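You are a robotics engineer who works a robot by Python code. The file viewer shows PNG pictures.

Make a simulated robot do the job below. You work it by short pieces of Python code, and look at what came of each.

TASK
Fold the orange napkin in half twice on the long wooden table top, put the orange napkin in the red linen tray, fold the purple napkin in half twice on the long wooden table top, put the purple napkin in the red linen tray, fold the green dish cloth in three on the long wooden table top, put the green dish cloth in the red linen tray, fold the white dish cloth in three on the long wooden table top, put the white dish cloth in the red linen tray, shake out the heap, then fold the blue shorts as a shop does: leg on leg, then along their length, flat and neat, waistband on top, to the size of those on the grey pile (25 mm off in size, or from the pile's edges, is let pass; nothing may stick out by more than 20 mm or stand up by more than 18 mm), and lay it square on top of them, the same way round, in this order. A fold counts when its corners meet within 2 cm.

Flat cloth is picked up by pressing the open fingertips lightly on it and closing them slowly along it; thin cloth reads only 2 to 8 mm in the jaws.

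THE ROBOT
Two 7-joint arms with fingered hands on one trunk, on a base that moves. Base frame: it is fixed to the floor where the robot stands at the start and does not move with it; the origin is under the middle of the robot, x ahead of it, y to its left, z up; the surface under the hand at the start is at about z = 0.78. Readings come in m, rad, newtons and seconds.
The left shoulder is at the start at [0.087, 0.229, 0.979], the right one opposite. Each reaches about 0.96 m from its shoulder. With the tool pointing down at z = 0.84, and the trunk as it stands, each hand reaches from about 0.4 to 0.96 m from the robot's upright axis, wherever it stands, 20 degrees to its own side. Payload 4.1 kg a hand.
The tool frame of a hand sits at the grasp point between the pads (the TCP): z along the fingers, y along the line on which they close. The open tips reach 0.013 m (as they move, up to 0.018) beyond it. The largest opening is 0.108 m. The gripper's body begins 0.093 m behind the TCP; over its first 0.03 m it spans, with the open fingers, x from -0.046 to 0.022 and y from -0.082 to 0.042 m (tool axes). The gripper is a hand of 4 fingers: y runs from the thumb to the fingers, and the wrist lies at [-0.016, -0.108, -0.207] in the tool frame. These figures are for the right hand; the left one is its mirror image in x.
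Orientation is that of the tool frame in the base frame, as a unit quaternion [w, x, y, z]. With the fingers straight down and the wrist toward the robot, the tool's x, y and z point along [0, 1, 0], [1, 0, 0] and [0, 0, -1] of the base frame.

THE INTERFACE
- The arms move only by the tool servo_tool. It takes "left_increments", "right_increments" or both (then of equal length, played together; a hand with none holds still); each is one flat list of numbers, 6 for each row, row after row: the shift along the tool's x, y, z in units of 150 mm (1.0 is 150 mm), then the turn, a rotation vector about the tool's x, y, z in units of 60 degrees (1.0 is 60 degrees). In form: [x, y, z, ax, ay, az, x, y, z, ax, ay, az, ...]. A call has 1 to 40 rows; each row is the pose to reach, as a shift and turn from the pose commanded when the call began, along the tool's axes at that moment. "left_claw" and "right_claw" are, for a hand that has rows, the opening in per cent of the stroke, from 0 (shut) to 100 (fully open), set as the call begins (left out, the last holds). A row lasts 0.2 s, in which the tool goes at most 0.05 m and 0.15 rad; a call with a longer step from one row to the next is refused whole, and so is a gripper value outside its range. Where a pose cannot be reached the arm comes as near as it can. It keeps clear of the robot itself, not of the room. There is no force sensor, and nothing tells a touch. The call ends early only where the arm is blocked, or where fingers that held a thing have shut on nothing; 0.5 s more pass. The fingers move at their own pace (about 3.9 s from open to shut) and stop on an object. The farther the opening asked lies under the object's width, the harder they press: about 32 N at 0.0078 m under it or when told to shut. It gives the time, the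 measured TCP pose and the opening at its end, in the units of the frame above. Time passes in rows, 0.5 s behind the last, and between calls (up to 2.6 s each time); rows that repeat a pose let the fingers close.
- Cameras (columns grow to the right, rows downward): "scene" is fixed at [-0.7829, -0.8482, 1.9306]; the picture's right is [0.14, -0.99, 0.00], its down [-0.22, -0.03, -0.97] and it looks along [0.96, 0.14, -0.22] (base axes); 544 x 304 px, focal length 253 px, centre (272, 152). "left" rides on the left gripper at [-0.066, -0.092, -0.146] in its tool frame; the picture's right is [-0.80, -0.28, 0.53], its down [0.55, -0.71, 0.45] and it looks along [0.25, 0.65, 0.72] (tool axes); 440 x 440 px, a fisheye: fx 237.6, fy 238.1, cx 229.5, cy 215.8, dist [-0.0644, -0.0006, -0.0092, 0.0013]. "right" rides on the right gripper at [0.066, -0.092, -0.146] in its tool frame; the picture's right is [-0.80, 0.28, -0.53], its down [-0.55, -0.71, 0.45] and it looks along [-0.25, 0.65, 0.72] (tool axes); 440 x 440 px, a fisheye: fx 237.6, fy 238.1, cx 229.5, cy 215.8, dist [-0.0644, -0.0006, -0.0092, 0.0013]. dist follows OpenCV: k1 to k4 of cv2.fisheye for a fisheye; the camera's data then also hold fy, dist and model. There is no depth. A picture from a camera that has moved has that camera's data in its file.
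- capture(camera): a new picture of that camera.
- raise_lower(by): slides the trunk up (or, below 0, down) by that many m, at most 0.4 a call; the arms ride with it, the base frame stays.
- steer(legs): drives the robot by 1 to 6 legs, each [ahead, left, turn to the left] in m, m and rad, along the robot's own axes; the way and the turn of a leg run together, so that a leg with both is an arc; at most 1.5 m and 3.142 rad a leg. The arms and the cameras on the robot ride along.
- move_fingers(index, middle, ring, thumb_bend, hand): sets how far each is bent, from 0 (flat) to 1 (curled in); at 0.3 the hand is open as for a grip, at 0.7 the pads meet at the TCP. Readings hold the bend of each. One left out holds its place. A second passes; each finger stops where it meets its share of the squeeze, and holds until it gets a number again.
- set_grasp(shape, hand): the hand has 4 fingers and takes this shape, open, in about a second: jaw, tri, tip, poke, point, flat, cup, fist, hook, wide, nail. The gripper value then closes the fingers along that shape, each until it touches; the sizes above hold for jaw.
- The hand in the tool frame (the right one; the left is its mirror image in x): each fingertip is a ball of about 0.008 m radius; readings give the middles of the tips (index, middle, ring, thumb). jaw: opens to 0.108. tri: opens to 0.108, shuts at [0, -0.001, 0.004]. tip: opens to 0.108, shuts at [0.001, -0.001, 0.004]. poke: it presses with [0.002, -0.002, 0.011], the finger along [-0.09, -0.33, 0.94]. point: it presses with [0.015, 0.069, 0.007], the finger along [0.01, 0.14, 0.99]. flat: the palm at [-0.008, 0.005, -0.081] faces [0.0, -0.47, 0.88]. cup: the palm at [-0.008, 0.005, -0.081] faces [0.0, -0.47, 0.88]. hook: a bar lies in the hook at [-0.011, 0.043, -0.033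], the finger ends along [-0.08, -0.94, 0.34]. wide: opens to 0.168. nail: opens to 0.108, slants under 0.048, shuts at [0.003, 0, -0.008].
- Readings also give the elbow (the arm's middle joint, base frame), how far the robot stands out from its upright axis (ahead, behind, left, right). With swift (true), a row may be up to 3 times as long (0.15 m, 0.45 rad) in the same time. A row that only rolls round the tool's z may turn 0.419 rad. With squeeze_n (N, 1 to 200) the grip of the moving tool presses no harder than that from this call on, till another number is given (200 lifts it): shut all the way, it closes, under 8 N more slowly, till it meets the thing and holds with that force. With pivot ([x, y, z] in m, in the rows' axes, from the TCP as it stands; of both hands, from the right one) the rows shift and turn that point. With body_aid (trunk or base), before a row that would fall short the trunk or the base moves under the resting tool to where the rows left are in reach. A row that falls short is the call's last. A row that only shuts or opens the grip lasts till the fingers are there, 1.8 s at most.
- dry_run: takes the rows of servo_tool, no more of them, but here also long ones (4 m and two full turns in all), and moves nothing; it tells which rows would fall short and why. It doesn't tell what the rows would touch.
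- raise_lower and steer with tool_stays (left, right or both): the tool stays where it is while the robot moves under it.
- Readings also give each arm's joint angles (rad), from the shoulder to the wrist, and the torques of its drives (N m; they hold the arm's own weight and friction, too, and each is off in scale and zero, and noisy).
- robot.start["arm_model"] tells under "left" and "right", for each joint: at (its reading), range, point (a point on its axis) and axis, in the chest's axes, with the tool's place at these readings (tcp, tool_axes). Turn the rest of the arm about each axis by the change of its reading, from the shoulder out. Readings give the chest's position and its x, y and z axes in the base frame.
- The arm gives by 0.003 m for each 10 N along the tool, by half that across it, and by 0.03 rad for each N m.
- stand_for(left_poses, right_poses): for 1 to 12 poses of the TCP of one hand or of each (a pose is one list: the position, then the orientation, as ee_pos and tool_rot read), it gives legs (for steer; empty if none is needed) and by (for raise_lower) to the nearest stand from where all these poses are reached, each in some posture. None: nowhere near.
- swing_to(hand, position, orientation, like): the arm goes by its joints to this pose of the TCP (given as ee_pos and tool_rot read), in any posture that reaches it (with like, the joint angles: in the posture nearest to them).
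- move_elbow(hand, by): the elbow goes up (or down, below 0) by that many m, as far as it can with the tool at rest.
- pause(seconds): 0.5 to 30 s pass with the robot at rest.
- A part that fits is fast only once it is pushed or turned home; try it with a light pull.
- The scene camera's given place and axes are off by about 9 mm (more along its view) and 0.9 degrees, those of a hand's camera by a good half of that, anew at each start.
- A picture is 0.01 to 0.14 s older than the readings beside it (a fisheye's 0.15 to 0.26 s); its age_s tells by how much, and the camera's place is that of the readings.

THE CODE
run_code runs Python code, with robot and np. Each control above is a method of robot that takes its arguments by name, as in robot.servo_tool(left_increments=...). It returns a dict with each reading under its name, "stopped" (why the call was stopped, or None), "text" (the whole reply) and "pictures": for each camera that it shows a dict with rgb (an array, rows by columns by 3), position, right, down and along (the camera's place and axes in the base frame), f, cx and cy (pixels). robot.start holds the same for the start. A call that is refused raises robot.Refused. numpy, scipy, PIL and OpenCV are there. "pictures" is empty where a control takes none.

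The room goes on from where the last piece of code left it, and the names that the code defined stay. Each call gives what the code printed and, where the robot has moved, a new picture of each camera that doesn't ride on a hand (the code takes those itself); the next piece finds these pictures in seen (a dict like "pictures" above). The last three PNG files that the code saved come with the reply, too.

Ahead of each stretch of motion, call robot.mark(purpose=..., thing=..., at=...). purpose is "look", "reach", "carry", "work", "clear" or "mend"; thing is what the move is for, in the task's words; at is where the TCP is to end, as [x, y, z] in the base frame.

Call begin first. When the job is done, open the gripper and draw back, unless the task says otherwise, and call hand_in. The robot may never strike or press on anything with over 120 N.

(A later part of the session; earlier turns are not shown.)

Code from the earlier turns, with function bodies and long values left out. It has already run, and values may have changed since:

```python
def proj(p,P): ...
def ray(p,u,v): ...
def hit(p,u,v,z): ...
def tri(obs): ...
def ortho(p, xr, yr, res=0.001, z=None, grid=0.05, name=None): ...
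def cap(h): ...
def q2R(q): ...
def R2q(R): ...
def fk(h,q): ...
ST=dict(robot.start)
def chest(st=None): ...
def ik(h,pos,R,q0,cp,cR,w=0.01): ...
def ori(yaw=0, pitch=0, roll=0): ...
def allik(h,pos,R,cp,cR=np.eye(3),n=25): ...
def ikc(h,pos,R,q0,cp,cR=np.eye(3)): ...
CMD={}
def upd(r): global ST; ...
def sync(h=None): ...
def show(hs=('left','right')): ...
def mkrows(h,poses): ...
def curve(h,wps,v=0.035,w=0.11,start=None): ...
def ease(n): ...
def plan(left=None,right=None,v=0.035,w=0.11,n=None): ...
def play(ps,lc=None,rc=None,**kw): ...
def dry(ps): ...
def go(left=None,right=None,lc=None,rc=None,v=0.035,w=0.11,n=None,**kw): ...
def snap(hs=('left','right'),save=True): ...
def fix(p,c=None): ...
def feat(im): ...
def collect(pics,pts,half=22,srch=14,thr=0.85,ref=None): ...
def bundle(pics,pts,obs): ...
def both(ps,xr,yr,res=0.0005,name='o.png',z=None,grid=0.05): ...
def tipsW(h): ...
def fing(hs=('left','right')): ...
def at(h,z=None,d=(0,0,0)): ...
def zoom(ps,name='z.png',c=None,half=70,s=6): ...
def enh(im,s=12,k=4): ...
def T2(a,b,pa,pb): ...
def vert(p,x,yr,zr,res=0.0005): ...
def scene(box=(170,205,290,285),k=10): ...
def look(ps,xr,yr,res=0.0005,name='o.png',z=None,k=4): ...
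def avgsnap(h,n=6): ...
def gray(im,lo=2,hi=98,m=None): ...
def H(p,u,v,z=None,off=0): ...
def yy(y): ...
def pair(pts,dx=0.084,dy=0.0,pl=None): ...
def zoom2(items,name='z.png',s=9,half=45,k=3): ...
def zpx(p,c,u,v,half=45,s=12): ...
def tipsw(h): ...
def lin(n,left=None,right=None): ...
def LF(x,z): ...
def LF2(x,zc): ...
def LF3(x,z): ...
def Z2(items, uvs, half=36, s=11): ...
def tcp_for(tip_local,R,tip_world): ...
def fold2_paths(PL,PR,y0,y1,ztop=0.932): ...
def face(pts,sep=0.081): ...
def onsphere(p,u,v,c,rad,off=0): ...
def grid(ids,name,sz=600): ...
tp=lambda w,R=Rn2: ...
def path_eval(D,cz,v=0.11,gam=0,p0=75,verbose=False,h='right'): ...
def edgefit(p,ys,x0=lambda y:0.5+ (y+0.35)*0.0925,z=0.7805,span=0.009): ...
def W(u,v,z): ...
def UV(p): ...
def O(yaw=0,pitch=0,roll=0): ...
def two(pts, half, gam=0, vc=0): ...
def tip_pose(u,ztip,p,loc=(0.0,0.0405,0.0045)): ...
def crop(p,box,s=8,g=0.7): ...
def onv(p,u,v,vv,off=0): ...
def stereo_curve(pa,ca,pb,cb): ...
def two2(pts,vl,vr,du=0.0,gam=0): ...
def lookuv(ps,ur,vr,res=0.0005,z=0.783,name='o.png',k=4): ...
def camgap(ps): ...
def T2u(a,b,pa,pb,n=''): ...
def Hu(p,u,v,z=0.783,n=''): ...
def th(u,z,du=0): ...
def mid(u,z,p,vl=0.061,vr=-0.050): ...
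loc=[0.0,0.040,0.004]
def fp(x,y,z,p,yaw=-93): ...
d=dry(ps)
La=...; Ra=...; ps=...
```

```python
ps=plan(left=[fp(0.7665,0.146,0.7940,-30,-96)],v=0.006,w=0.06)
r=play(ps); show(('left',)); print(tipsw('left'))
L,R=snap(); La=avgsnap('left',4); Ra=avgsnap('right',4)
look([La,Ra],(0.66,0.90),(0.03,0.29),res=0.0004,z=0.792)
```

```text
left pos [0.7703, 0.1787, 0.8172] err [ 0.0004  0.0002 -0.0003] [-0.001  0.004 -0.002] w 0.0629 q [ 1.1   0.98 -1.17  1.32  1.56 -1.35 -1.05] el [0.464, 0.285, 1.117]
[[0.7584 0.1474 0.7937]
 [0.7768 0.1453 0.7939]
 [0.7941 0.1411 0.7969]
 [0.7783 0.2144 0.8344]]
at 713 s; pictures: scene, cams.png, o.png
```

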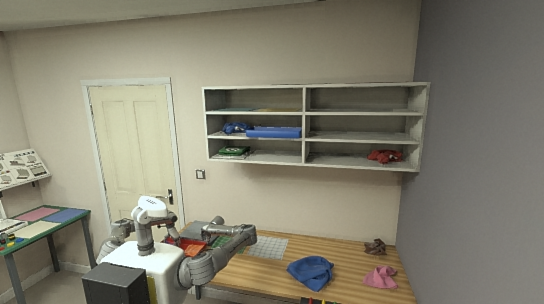

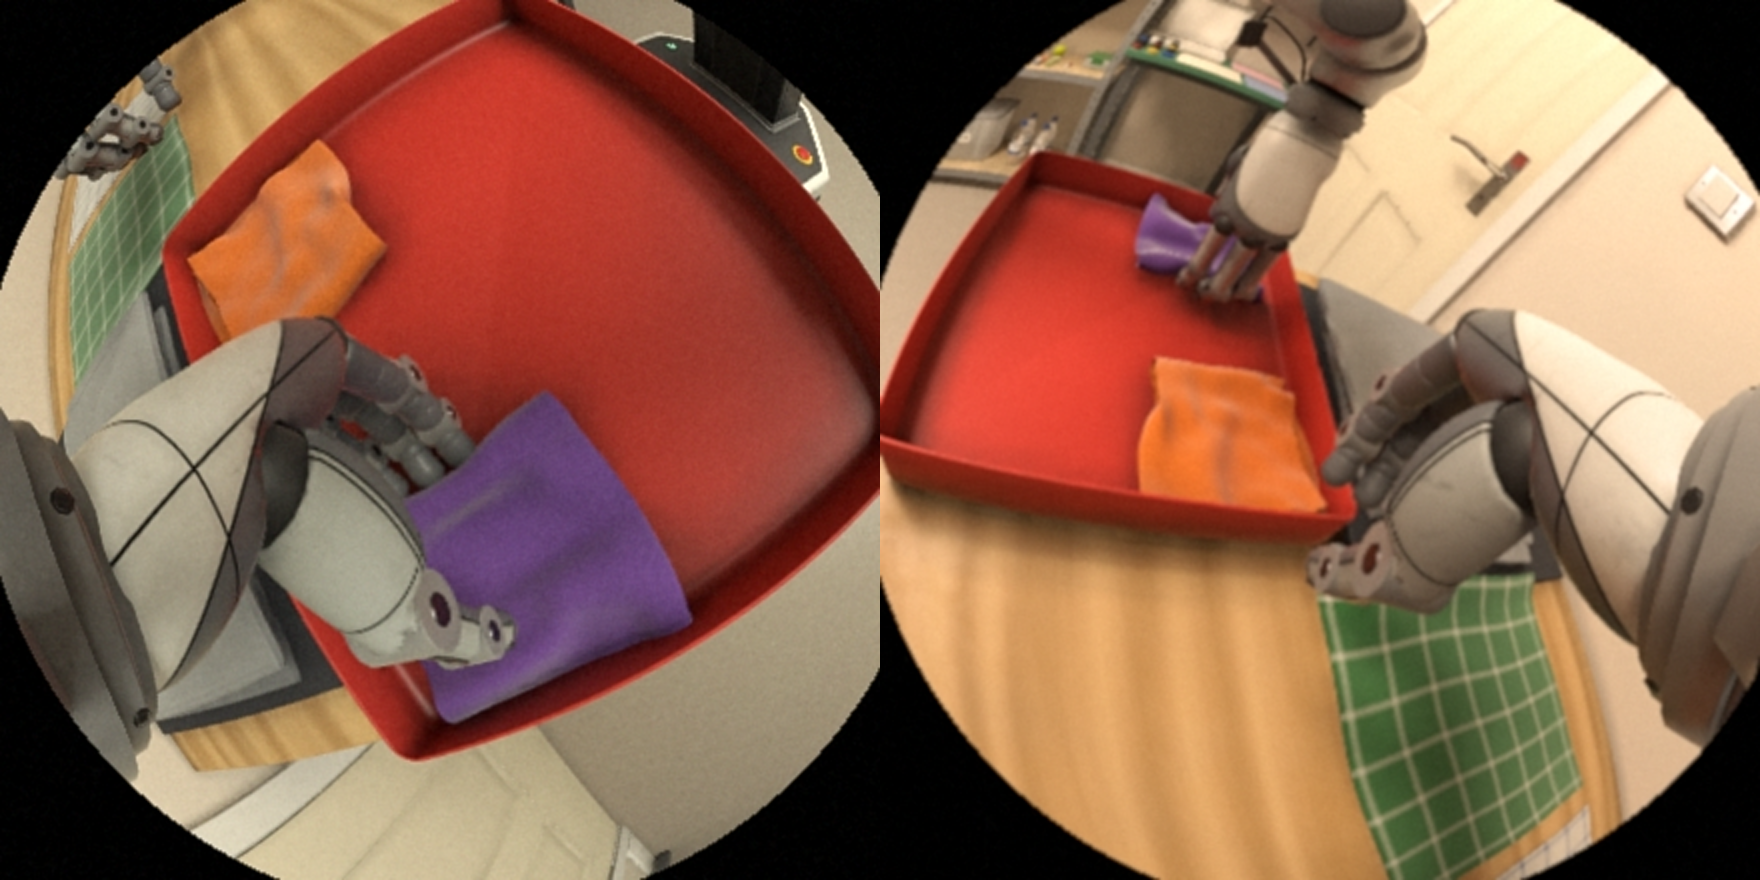

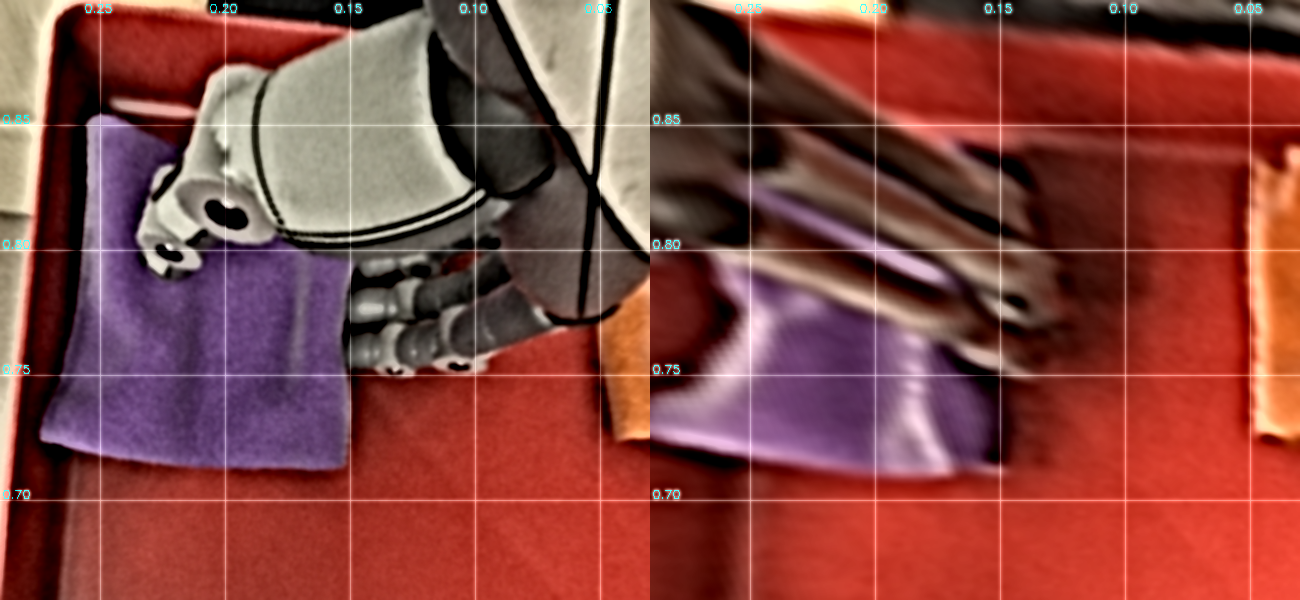

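```python
robot.mark(purpose='clear',thing='purple napkin',at=[0.80,0.14,0.88])
ps=plan(left=[fp(0.765,0.132,0.798,-28,-96),fp(0.768,0.125,0.83,-18,-94),([0.805,0.135,0.885],ori(-70,-8))],v=0.015,w=0.08)
r=play(ps); show(('left',))
L,R=snap(); La=avgsnap('left',4); Ra=avgsnap('right',4)
look([La,Ra],(0.66,0.90),(0.05,0.31),res=0.0004,z=0.792)
zoom2([(La,[0.84,0.235,0.795]),(Ra,[0.78,0.2,0.80])],half=36,s=11,k=5)
```

```text
left pos [0.8053, 0.1355, 0.8847] err [ 0.0003  0.0005 -0.0003] [-0.004  0.003 -0.002] w 0.0629 q [ 1.11  1.03 -1.    1.26  1.79 -1.19 -0.77] el [0.457, 0.3, 1.133]
at 715 s; pictures: scene, cams.png, o.png, z.png
```

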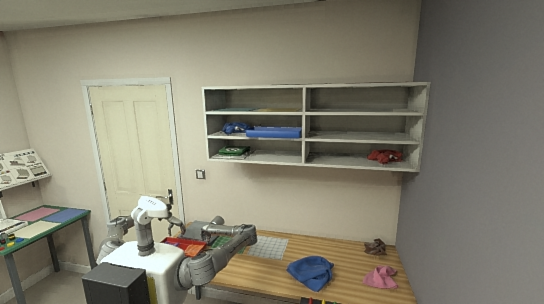

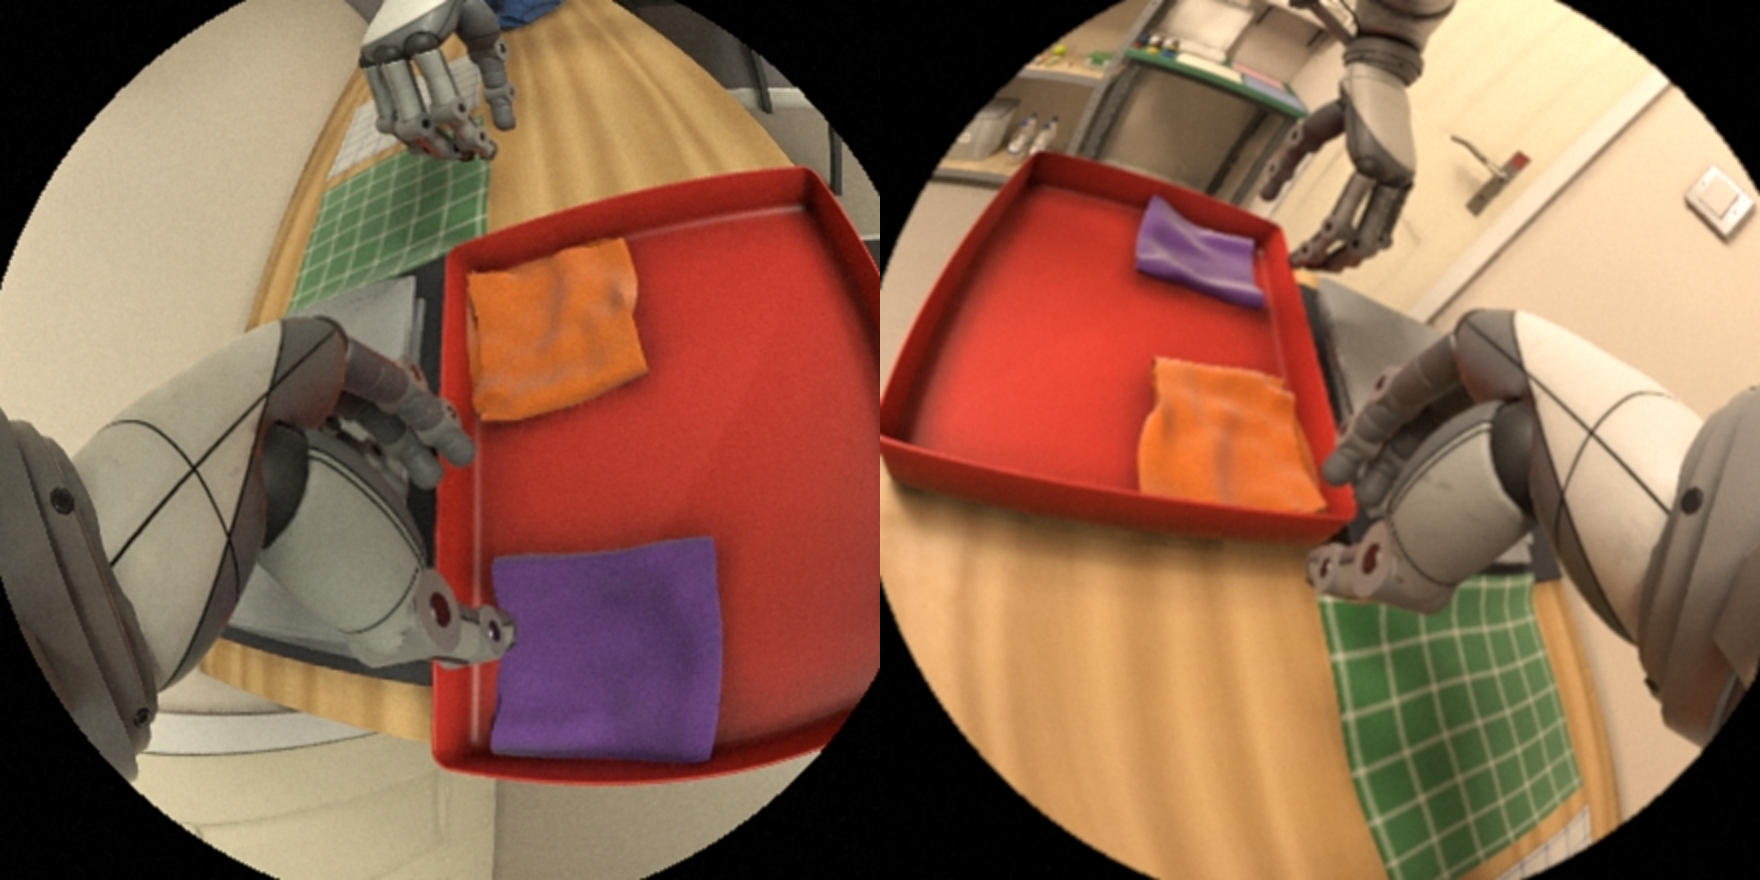

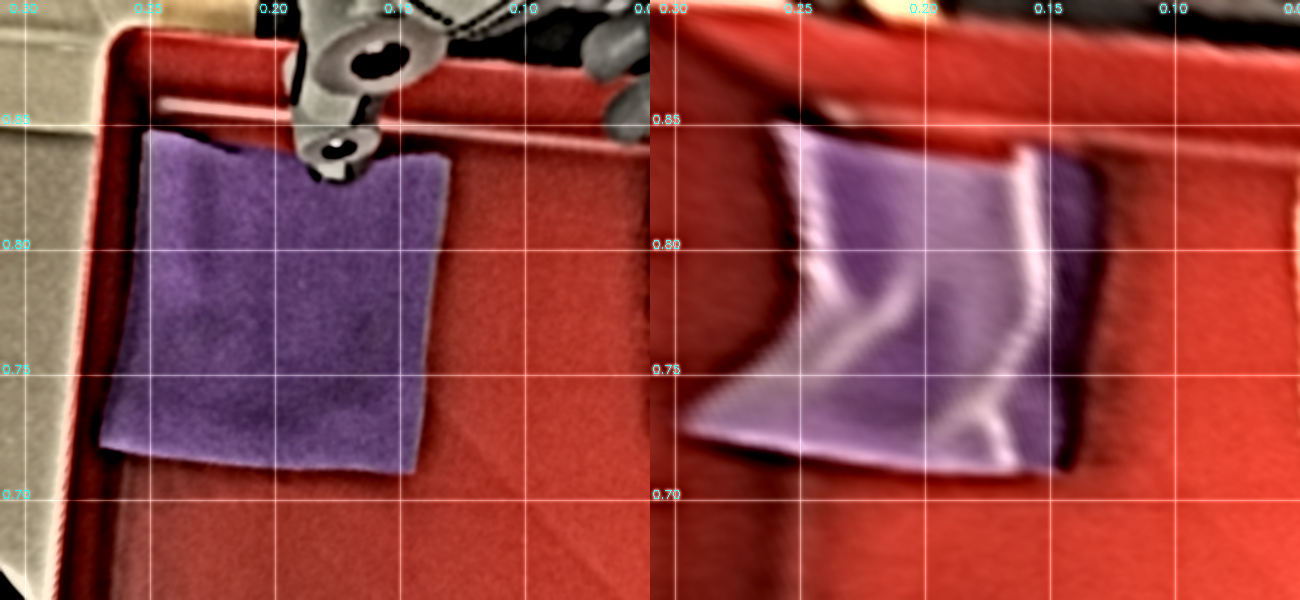

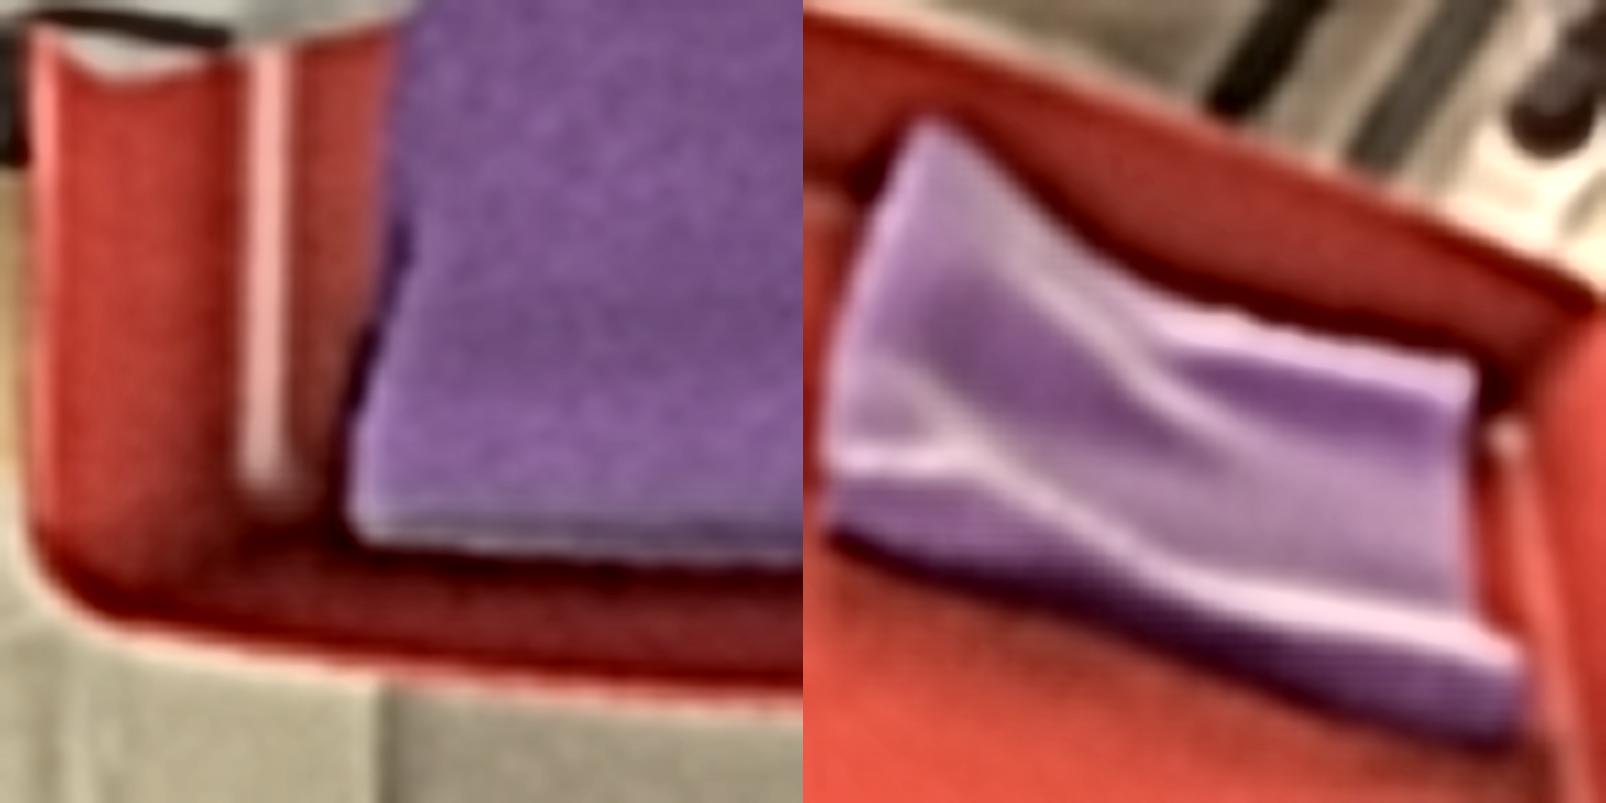

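```python
robot.mark(purpose='mend',thing='purple napkin',at=[0.80,0.255,0.82])
loc=[0.0,0.050,0.004]
ps=plan(left=[fp(0.792,0.18,0.845,-22,-90),fp(0.792,0.188,0.815,-27,-96),fp(0.792,0.188,0.7945,-28,-96)],v=0.018,w=0.08)
d=dry(ps)
if 'every row is in reach' in d['text']:
    r=play(ps,lc=78); show(('left',)); print(tipsw('left'))
    ps=plan(left=[fp(0.803,0.209,0.7942,-28,-96)],v=0.006,w=0.06)
    r=play(ps); show(('left',)); print(tipsw('left'))
    L,R=snap(save=False)
    robot.mark(purpose='clear',thing='purple napkin',at=[0.80,0.13,0.885])
    ps=plan(left=[fp(0.803,0.207,0.82,-27,-96),fp(0.80,0.16,0.85,-18,-88),([0.815,0.125,0.885],ori(-70,-8))],v=0.018,w=0.08)
    r=play(ps); show(('left',))
    L,R=snap(); La=avgsnap('left',4); Ra=avgsnap('right',4)
    look([La,Ra],(0.66,0.90),(0.05,0.31),res=0.0004,z=0.792)
    zoom2([(La,[0.84,0.235,0.795]),(Ra,[0.78,0.2,0.80])],half=36,s=11,k=5)
```

```text
every row is in reach
left fingertips at the last pose, as now bent (base frame): [[0.784, 0.198, 0.799], [0.803, 0.196, 0.799], [0.821, 0.192, 0.802], [0.805, 0.266, 0.837]]
left pos [0.7965, 0.2302, 0.8215] err [ 0.0001  0.0002 -0.    ] [-0.005  0.001  0.002] w 0.085 q [ 1.12  0.95 -1.13  1.07  1.63 -1.38 -1.27] el [0.472, 0.275, 1.118]
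[[0.7837 0.1896 0.795 ]
 [0.802  0.1876 0.7956]
 [0.8192 0.1839 0.7976]
 [0.8069 0.2755 0.8417]]
left pos [0.8083, 0.2505, 0.8213] err [ 0.0009 -0.0005  0.0001] [-0.009  0.003  0.002] w 0.0853 q [ 1.14  0.91 -1.12  0.92  1.63 -1.4  -1.38] el [0.48, 0.26, 1.117]
[[0.7942 0.209  0.7944]
 [0.8138 0.2078 0.7956]
 [0.8309 0.2041 0.7976]
 [0.8187 0.2958 0.8413]]
left pos [0.8156, 0.1247, 0.8847] err [ 0.0006 -0.0003 -0.0003] [-0.001  0.006 -0.004] w 0.0857 q [ 1.13  0.99 -1.    1.21  1.78 -1.21 -0.77] el [0.467, 0.286, 1.131]
at 722 s; pictures: scene, cams.png, o.png, z.png
```

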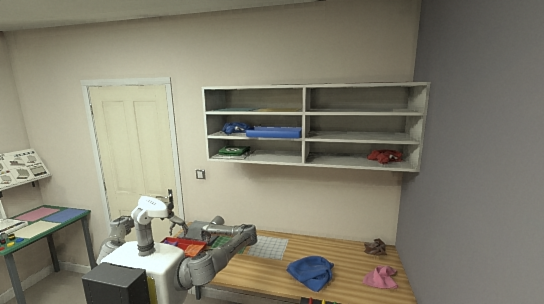

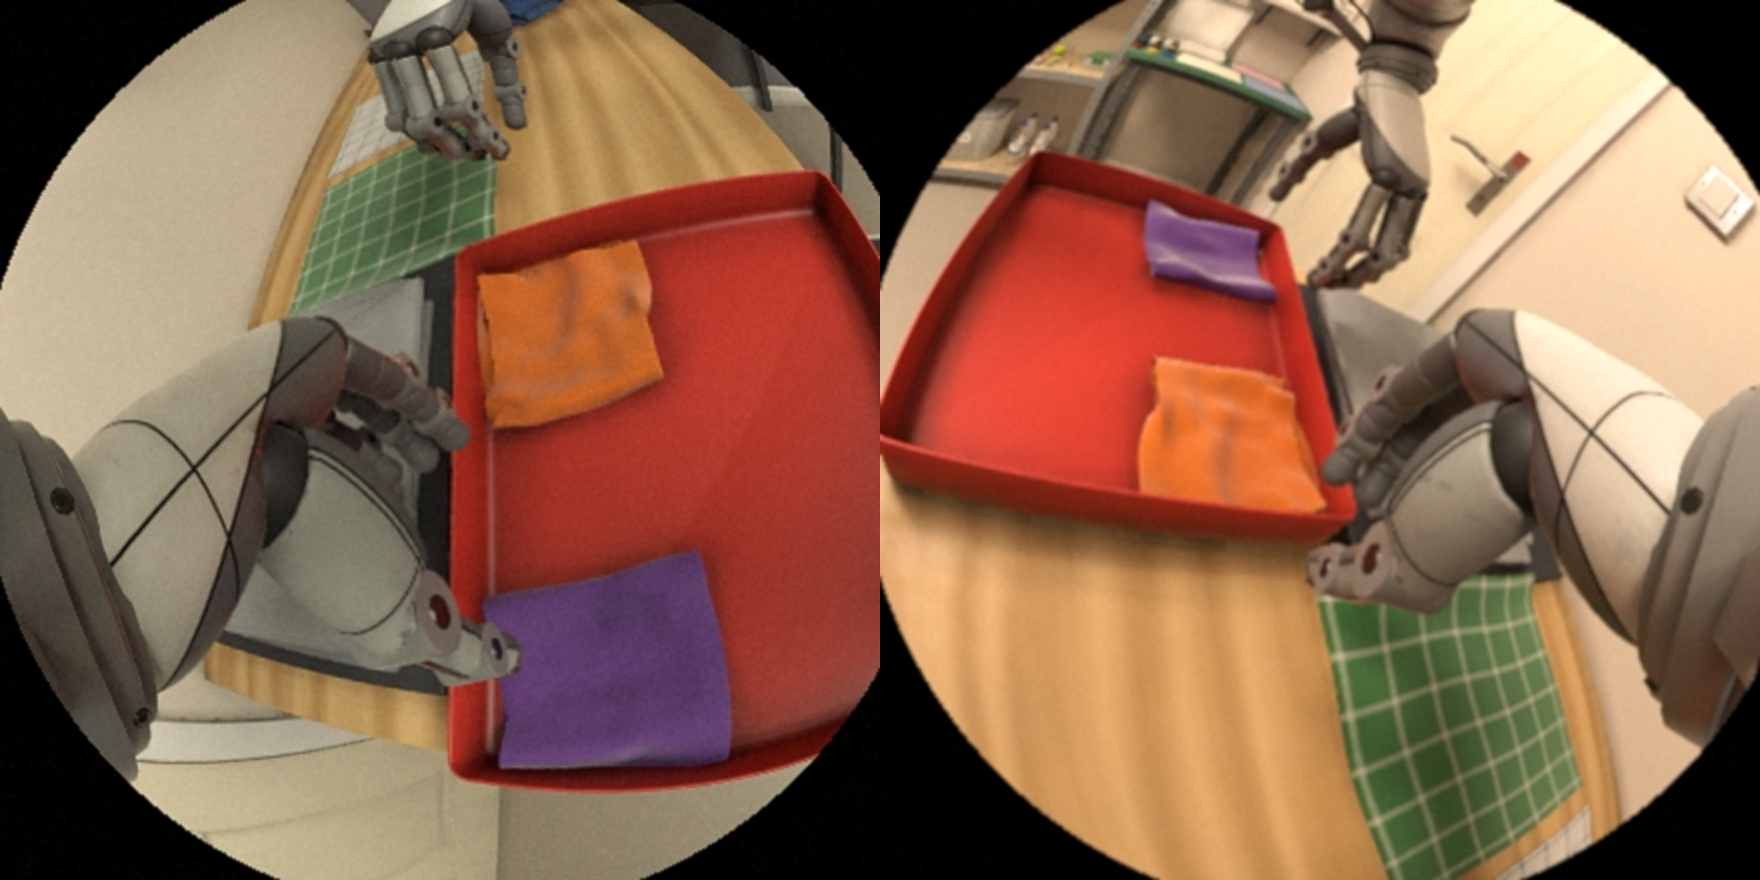

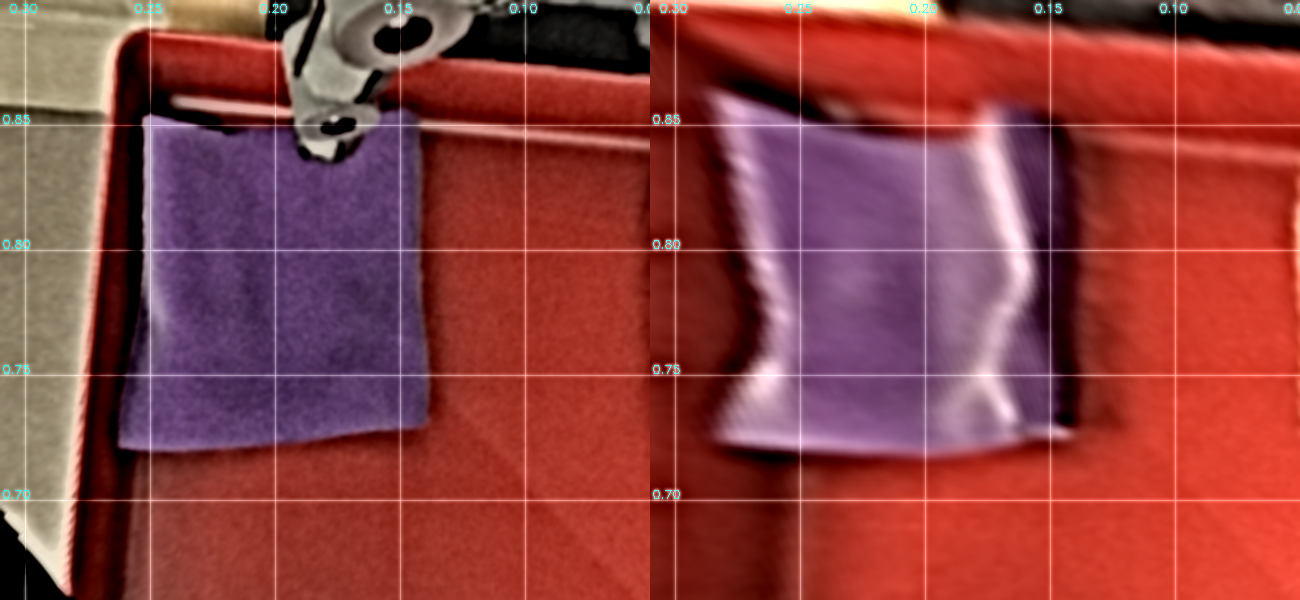

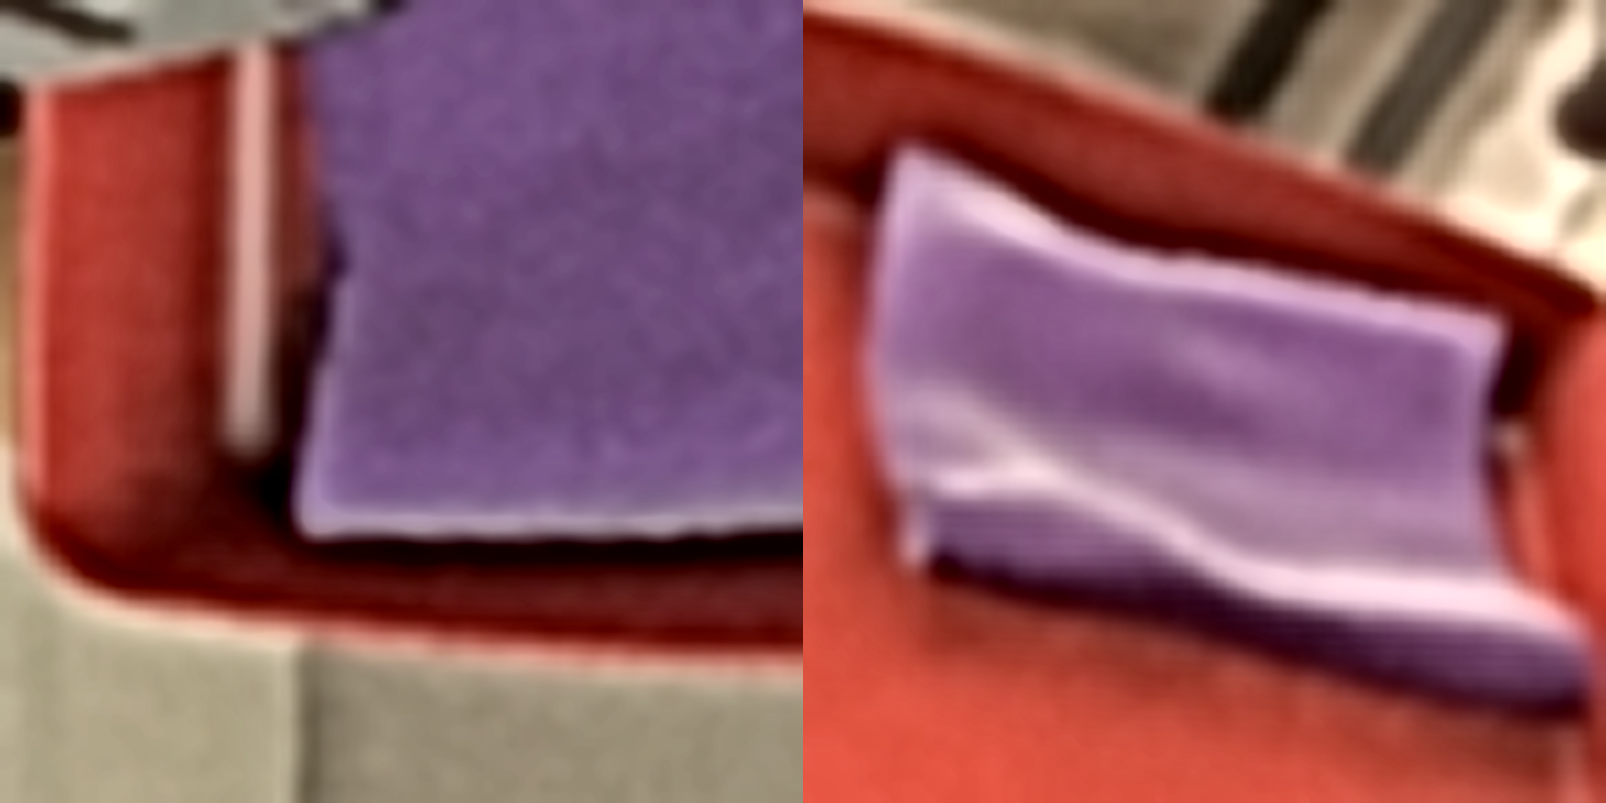

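```python
robot.mark(purpose='reach',thing='green dish cloth',at=list(W(0.37,0.15,0.792)))
ps=plan(left=[([0.84,0.02,0.895],ori(-40,-3)),(W(0.36,0.152,0.875),O(0,0.8))],right=[([0.80,-0.26,0.89],ori(22,4)),(W(0.36,-0.048,0.875),O(0,0.8))],v=0.035); print(camgap(ps))
d=dry(ps)
if 'every row is in reach' in d['text'] and camgap(ps)>0.064:
    r=play(ps,lc=60,rc=60); show()
    L,R=snap(); La=avgsnap('left',3); Ra=avgsnap('right',3)
    lookuv([La,Ra],(0.24,0.62),(-0.14,0.26),z=0.7815,res=0.0006)
```

```text
0.06799999999999996
every row is in reach
left fingertips at the last pose, as now bent (base frame): [[0.925, -0.176, 0.871], [0.927, -0.157, 0.872], [0.93, -0.139, 0.875], [0.828, -0.151, 0.871]]
right fingertips at the last pose, as now bent (base frame): [[0.88, -0.355, 0.871], [0.879, -0.373, 0.871], [0.878, -0.391, 0.874], [0.837, -0.36, 0.871]]
left pos [0.8774, -0.1625, 0.875] err [ 0.0001 -0.0003  0.    ] [ 0.001 -0.     0.003] w 0.0656 q [ 1.25  0.51 -1.24  1.24  0.76 -1.12  1.14] el [0.525, 0.11, 1.091]
right pos [0.8589, -0.3616, 0.8745] err [ 0.0002 -0.0003 -0.0005] [-0.005  0.003  0.003] w 0.0632 q [ 1.31  0.62 -1.39  1.29  0.87 -1.    1.16] el [0.455, -0.55, 1.123]
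at 726 s; pictures: scene, cams.png, o.png
```

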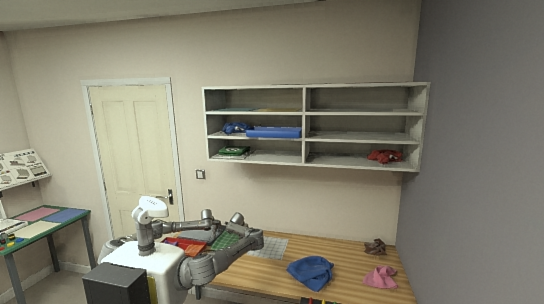

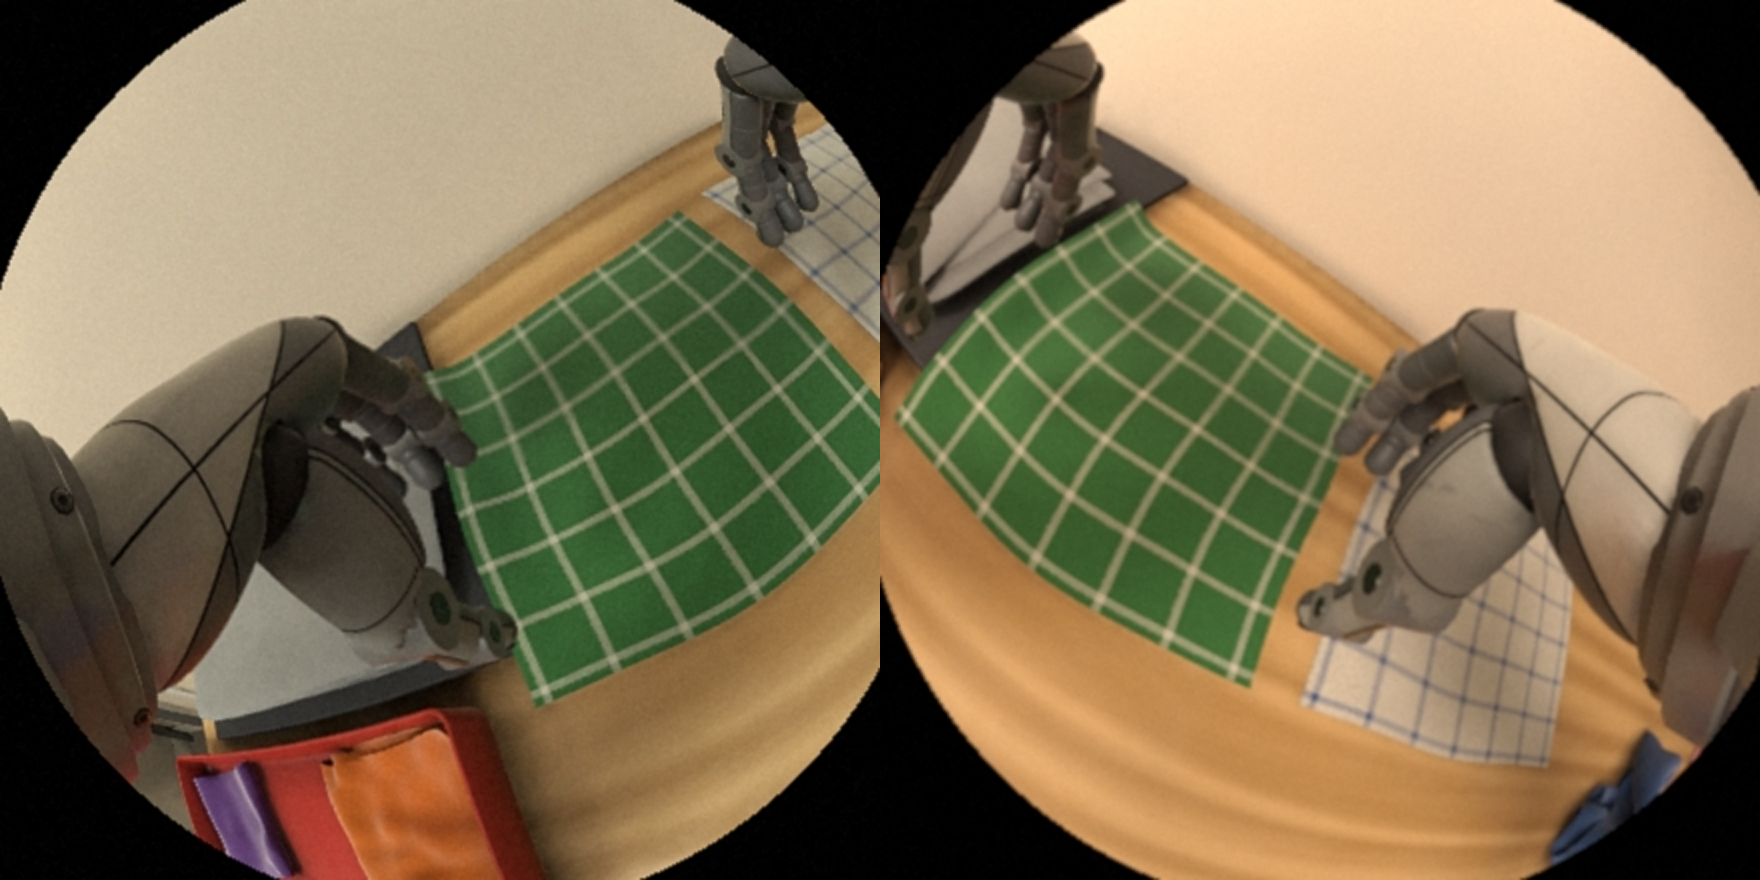

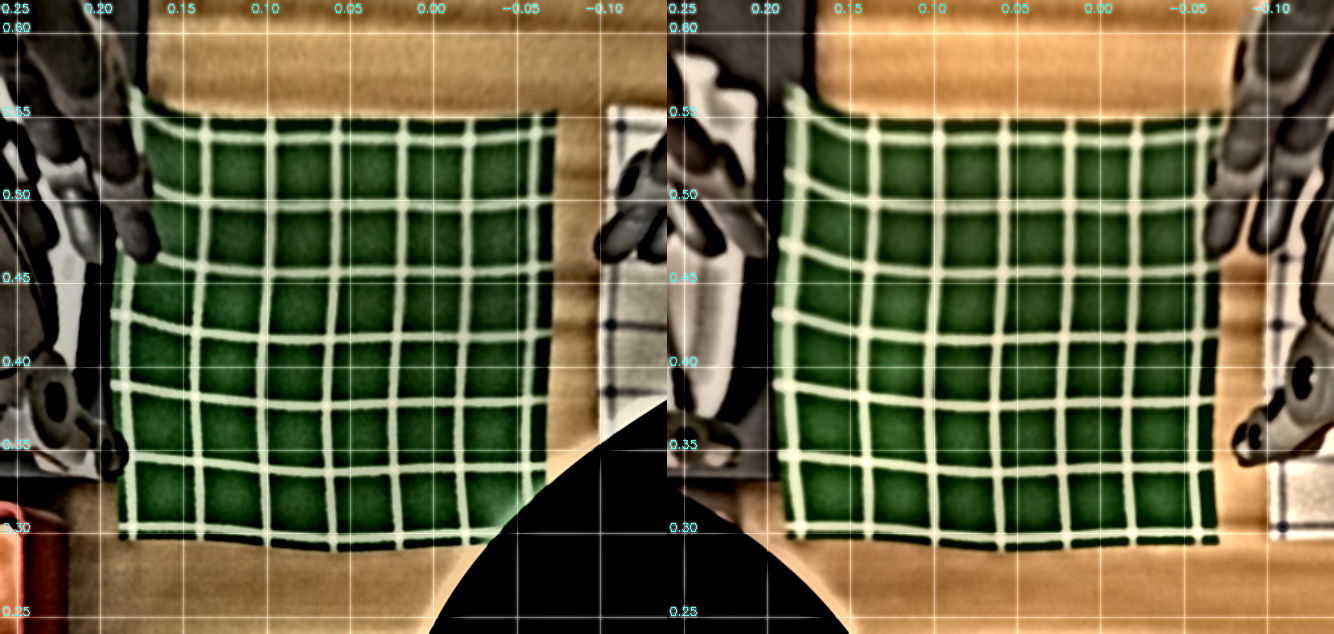

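```python
ps=plan(**two([(0.379,0.82,0.8),(0.379,0.7915,0.8)],0.090,gam=7,vc=0.038),v=0.02); print(camgap(ps))
r=play(ps); show()
robot.mark(purpose='carry',thing='green dish cloth',at=list(W(0.065,0.10,0.7915)))
ps=plan(**two([(0.33,0.7913,0.8,0.028),(0.20,0.7913,0.8,0.012),(0.066,0.7913,0.8,0.008)],0.090,gam=7),v=0.025)
d=dry(ps)
if 'every row is in reach' in d['text']:
    r=play(ps); show()
    L,R=snap(); La=avgsnap('left',3); Ra=avgsnap('right',3)
    lookuv([La,Ra],(-0.06,0.30),(-0.16,0.20),z=0.7815,res=0.0006)
```

```text
0.06837174191728568
left pos [0.894, -0.188, 0.794] err [ 0.     -0.0002  0.0025] [ 0.001 -0.     0.001] w 0.066 q [ 1.17  0.36 -1.22  0.96  0.75 -0.87  1.09] el [0.513, 0.068, 1.044]
right pos [0.8774, -0.3674, 0.7942] err [ 0.0002 -0.0004  0.0027] [-0.005 -0.     0.006] w 0.0636 q [ 1.19  0.53 -1.36  1.06  0.87 -0.77  1.08] el [0.45, -0.528, 1.068]
every row is in reach
left fingertips at the last pose, as now bent (base frame): [[0.618, -0.202, 0.788], [0.62, -0.183, 0.787], [0.623, -0.165, 0.787], [0.539, -0.181, 0.787]]
right fingertips at the last pose, as now bent (base frame): [[0.603, -0.362, 0.789], [0.603, -0.381, 0.787], [0.601, -0.399, 0.787], [0.523, -0.368, 0.787]]
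left pos [0.58, -0.1891, 0.7939] err [ 0.0005 -0.0005  0.0026] [-0.001 -0.002  0.001] w 0.0649 q [ 0.82  0.61 -1.31  2.14  0.26 -1.54  1.66] el [0.443, 0.199, 0.962]
right pos [0.5635, -0.3676, 0.7941] err [0.0007 0.0002 0.0028] [-0.001 -0.002  0.004] w 0.0656 q [ 0.81  1.01 -1.37  2.26  0.28 -1.24  1.66] el [0.299, -0.701, 1.039]
at 731 s; pictures: scene, cams.png, o.png
```

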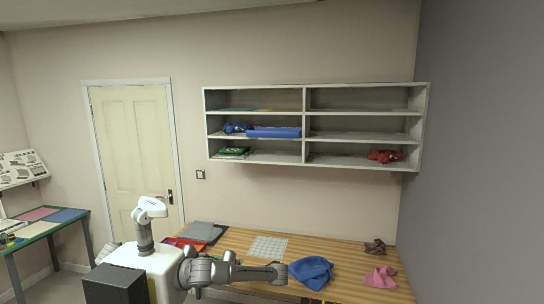

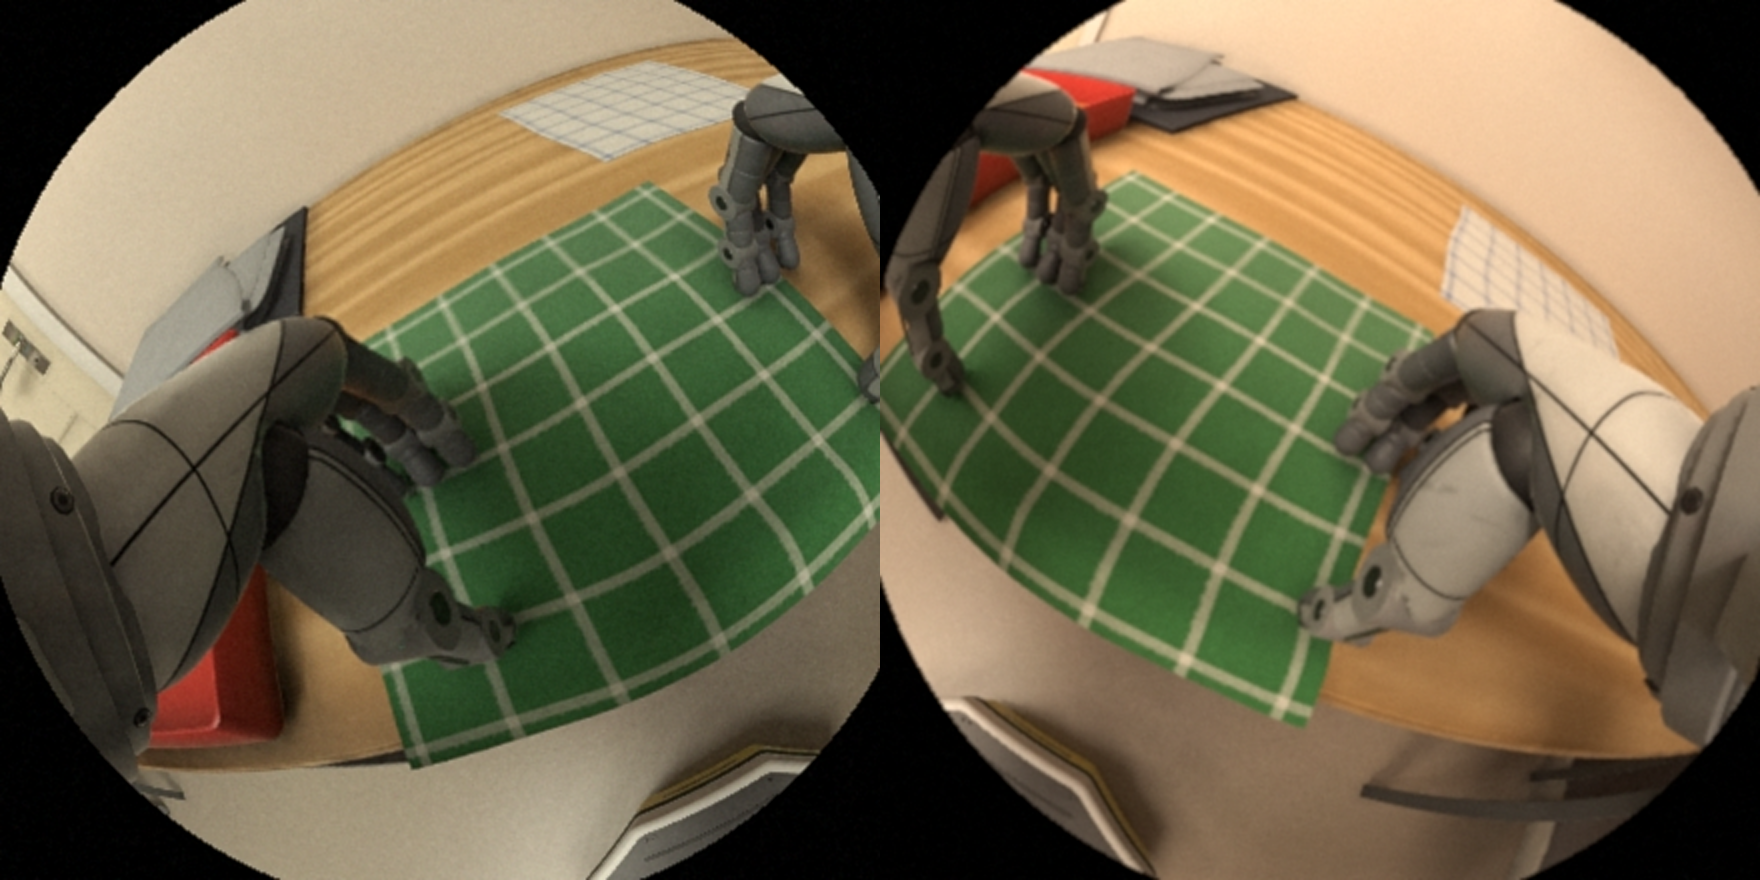

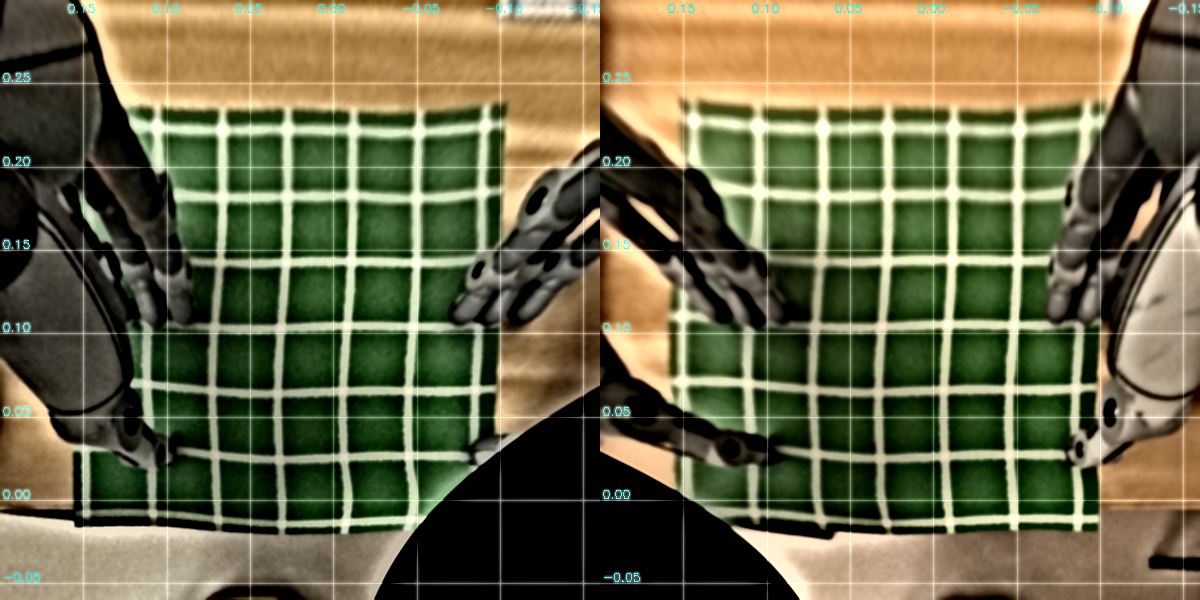

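```python
r=play(plan(**two([(0.0612,0.7913,0.8,0.008)],0.090,gam=7),v=0.008))
robot.mark(purpose='reach',thing='green dish cloth',at=list(W(-0.0115,0.139,0.787)))
ps=plan(**two([(0.061,0.82,4,0.012),(0.07,0.85,16,0.05)],0.100,gam=3),v=0.025); print(camgap(ps))
r=play(ps,lc=42,rc=42)
r=upd(robot.steer(legs=[[-0.097,-0.045,0.005]])); sync(); print(ST['robot x, y, heading'],UV(ST['chest position']),UV(CMD['left'][0]),UV(CMD['right'][0]))
La=avgsnap('left',3); Ra=avgsnap('right',3)
lookuv([La,Ra],(-0.06,0.30),(-0.16,0.20),z=0.7815,res=0.0006); L,R=snap()
```

```text
0.08331484888056277
STOPPED: stopped in row 4 (right hand): the held thing left the tool; the commanded pose is now the measured one
t: 733.3
left_ee_pos: [0.5783, -0.1618, 0.8338]
left_tool_rot: [0.075, 0.739, 0.669, 0.029]
left_grip_width: 0.0462
left_shape: jaw
left_bend: [0.54, 0.53, 0.53, 0.52]
left_fingertips: [[-0.009, 0.0299, 0.0045], [0.0101, 0.0298, 0.0041], [0.0282, 0.0315, 0.0008], [0.0029, -0.0313, 0.0026]]
left_joint angles: [0.853, 0.67, -1.356, 2.26, 0.145, -1.655, 1.672]
left_joint torques: [18.45, 3.94, 8.0, 5.95, -1.54, 0.02, 0.06]
left_elbow: [0.448, 0.216, 0.98]
right_ee_pos: [0.5598, -0.3656, 0.8347]
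right_tool_rot: [0.039, 0.736, 0.672, 0.072]
right_grip_width: 0.0435
right_shape: jaw
right_bend: [0.5
[-0.0619, -0.1877, -0.098] [-0.5684  0.0355  1.1663] [-0.0361  0.0812  0.8336] [-0.0351 -0.1237  0.8344]
at 735 s; pictures: scene, o.png, cams.png
```

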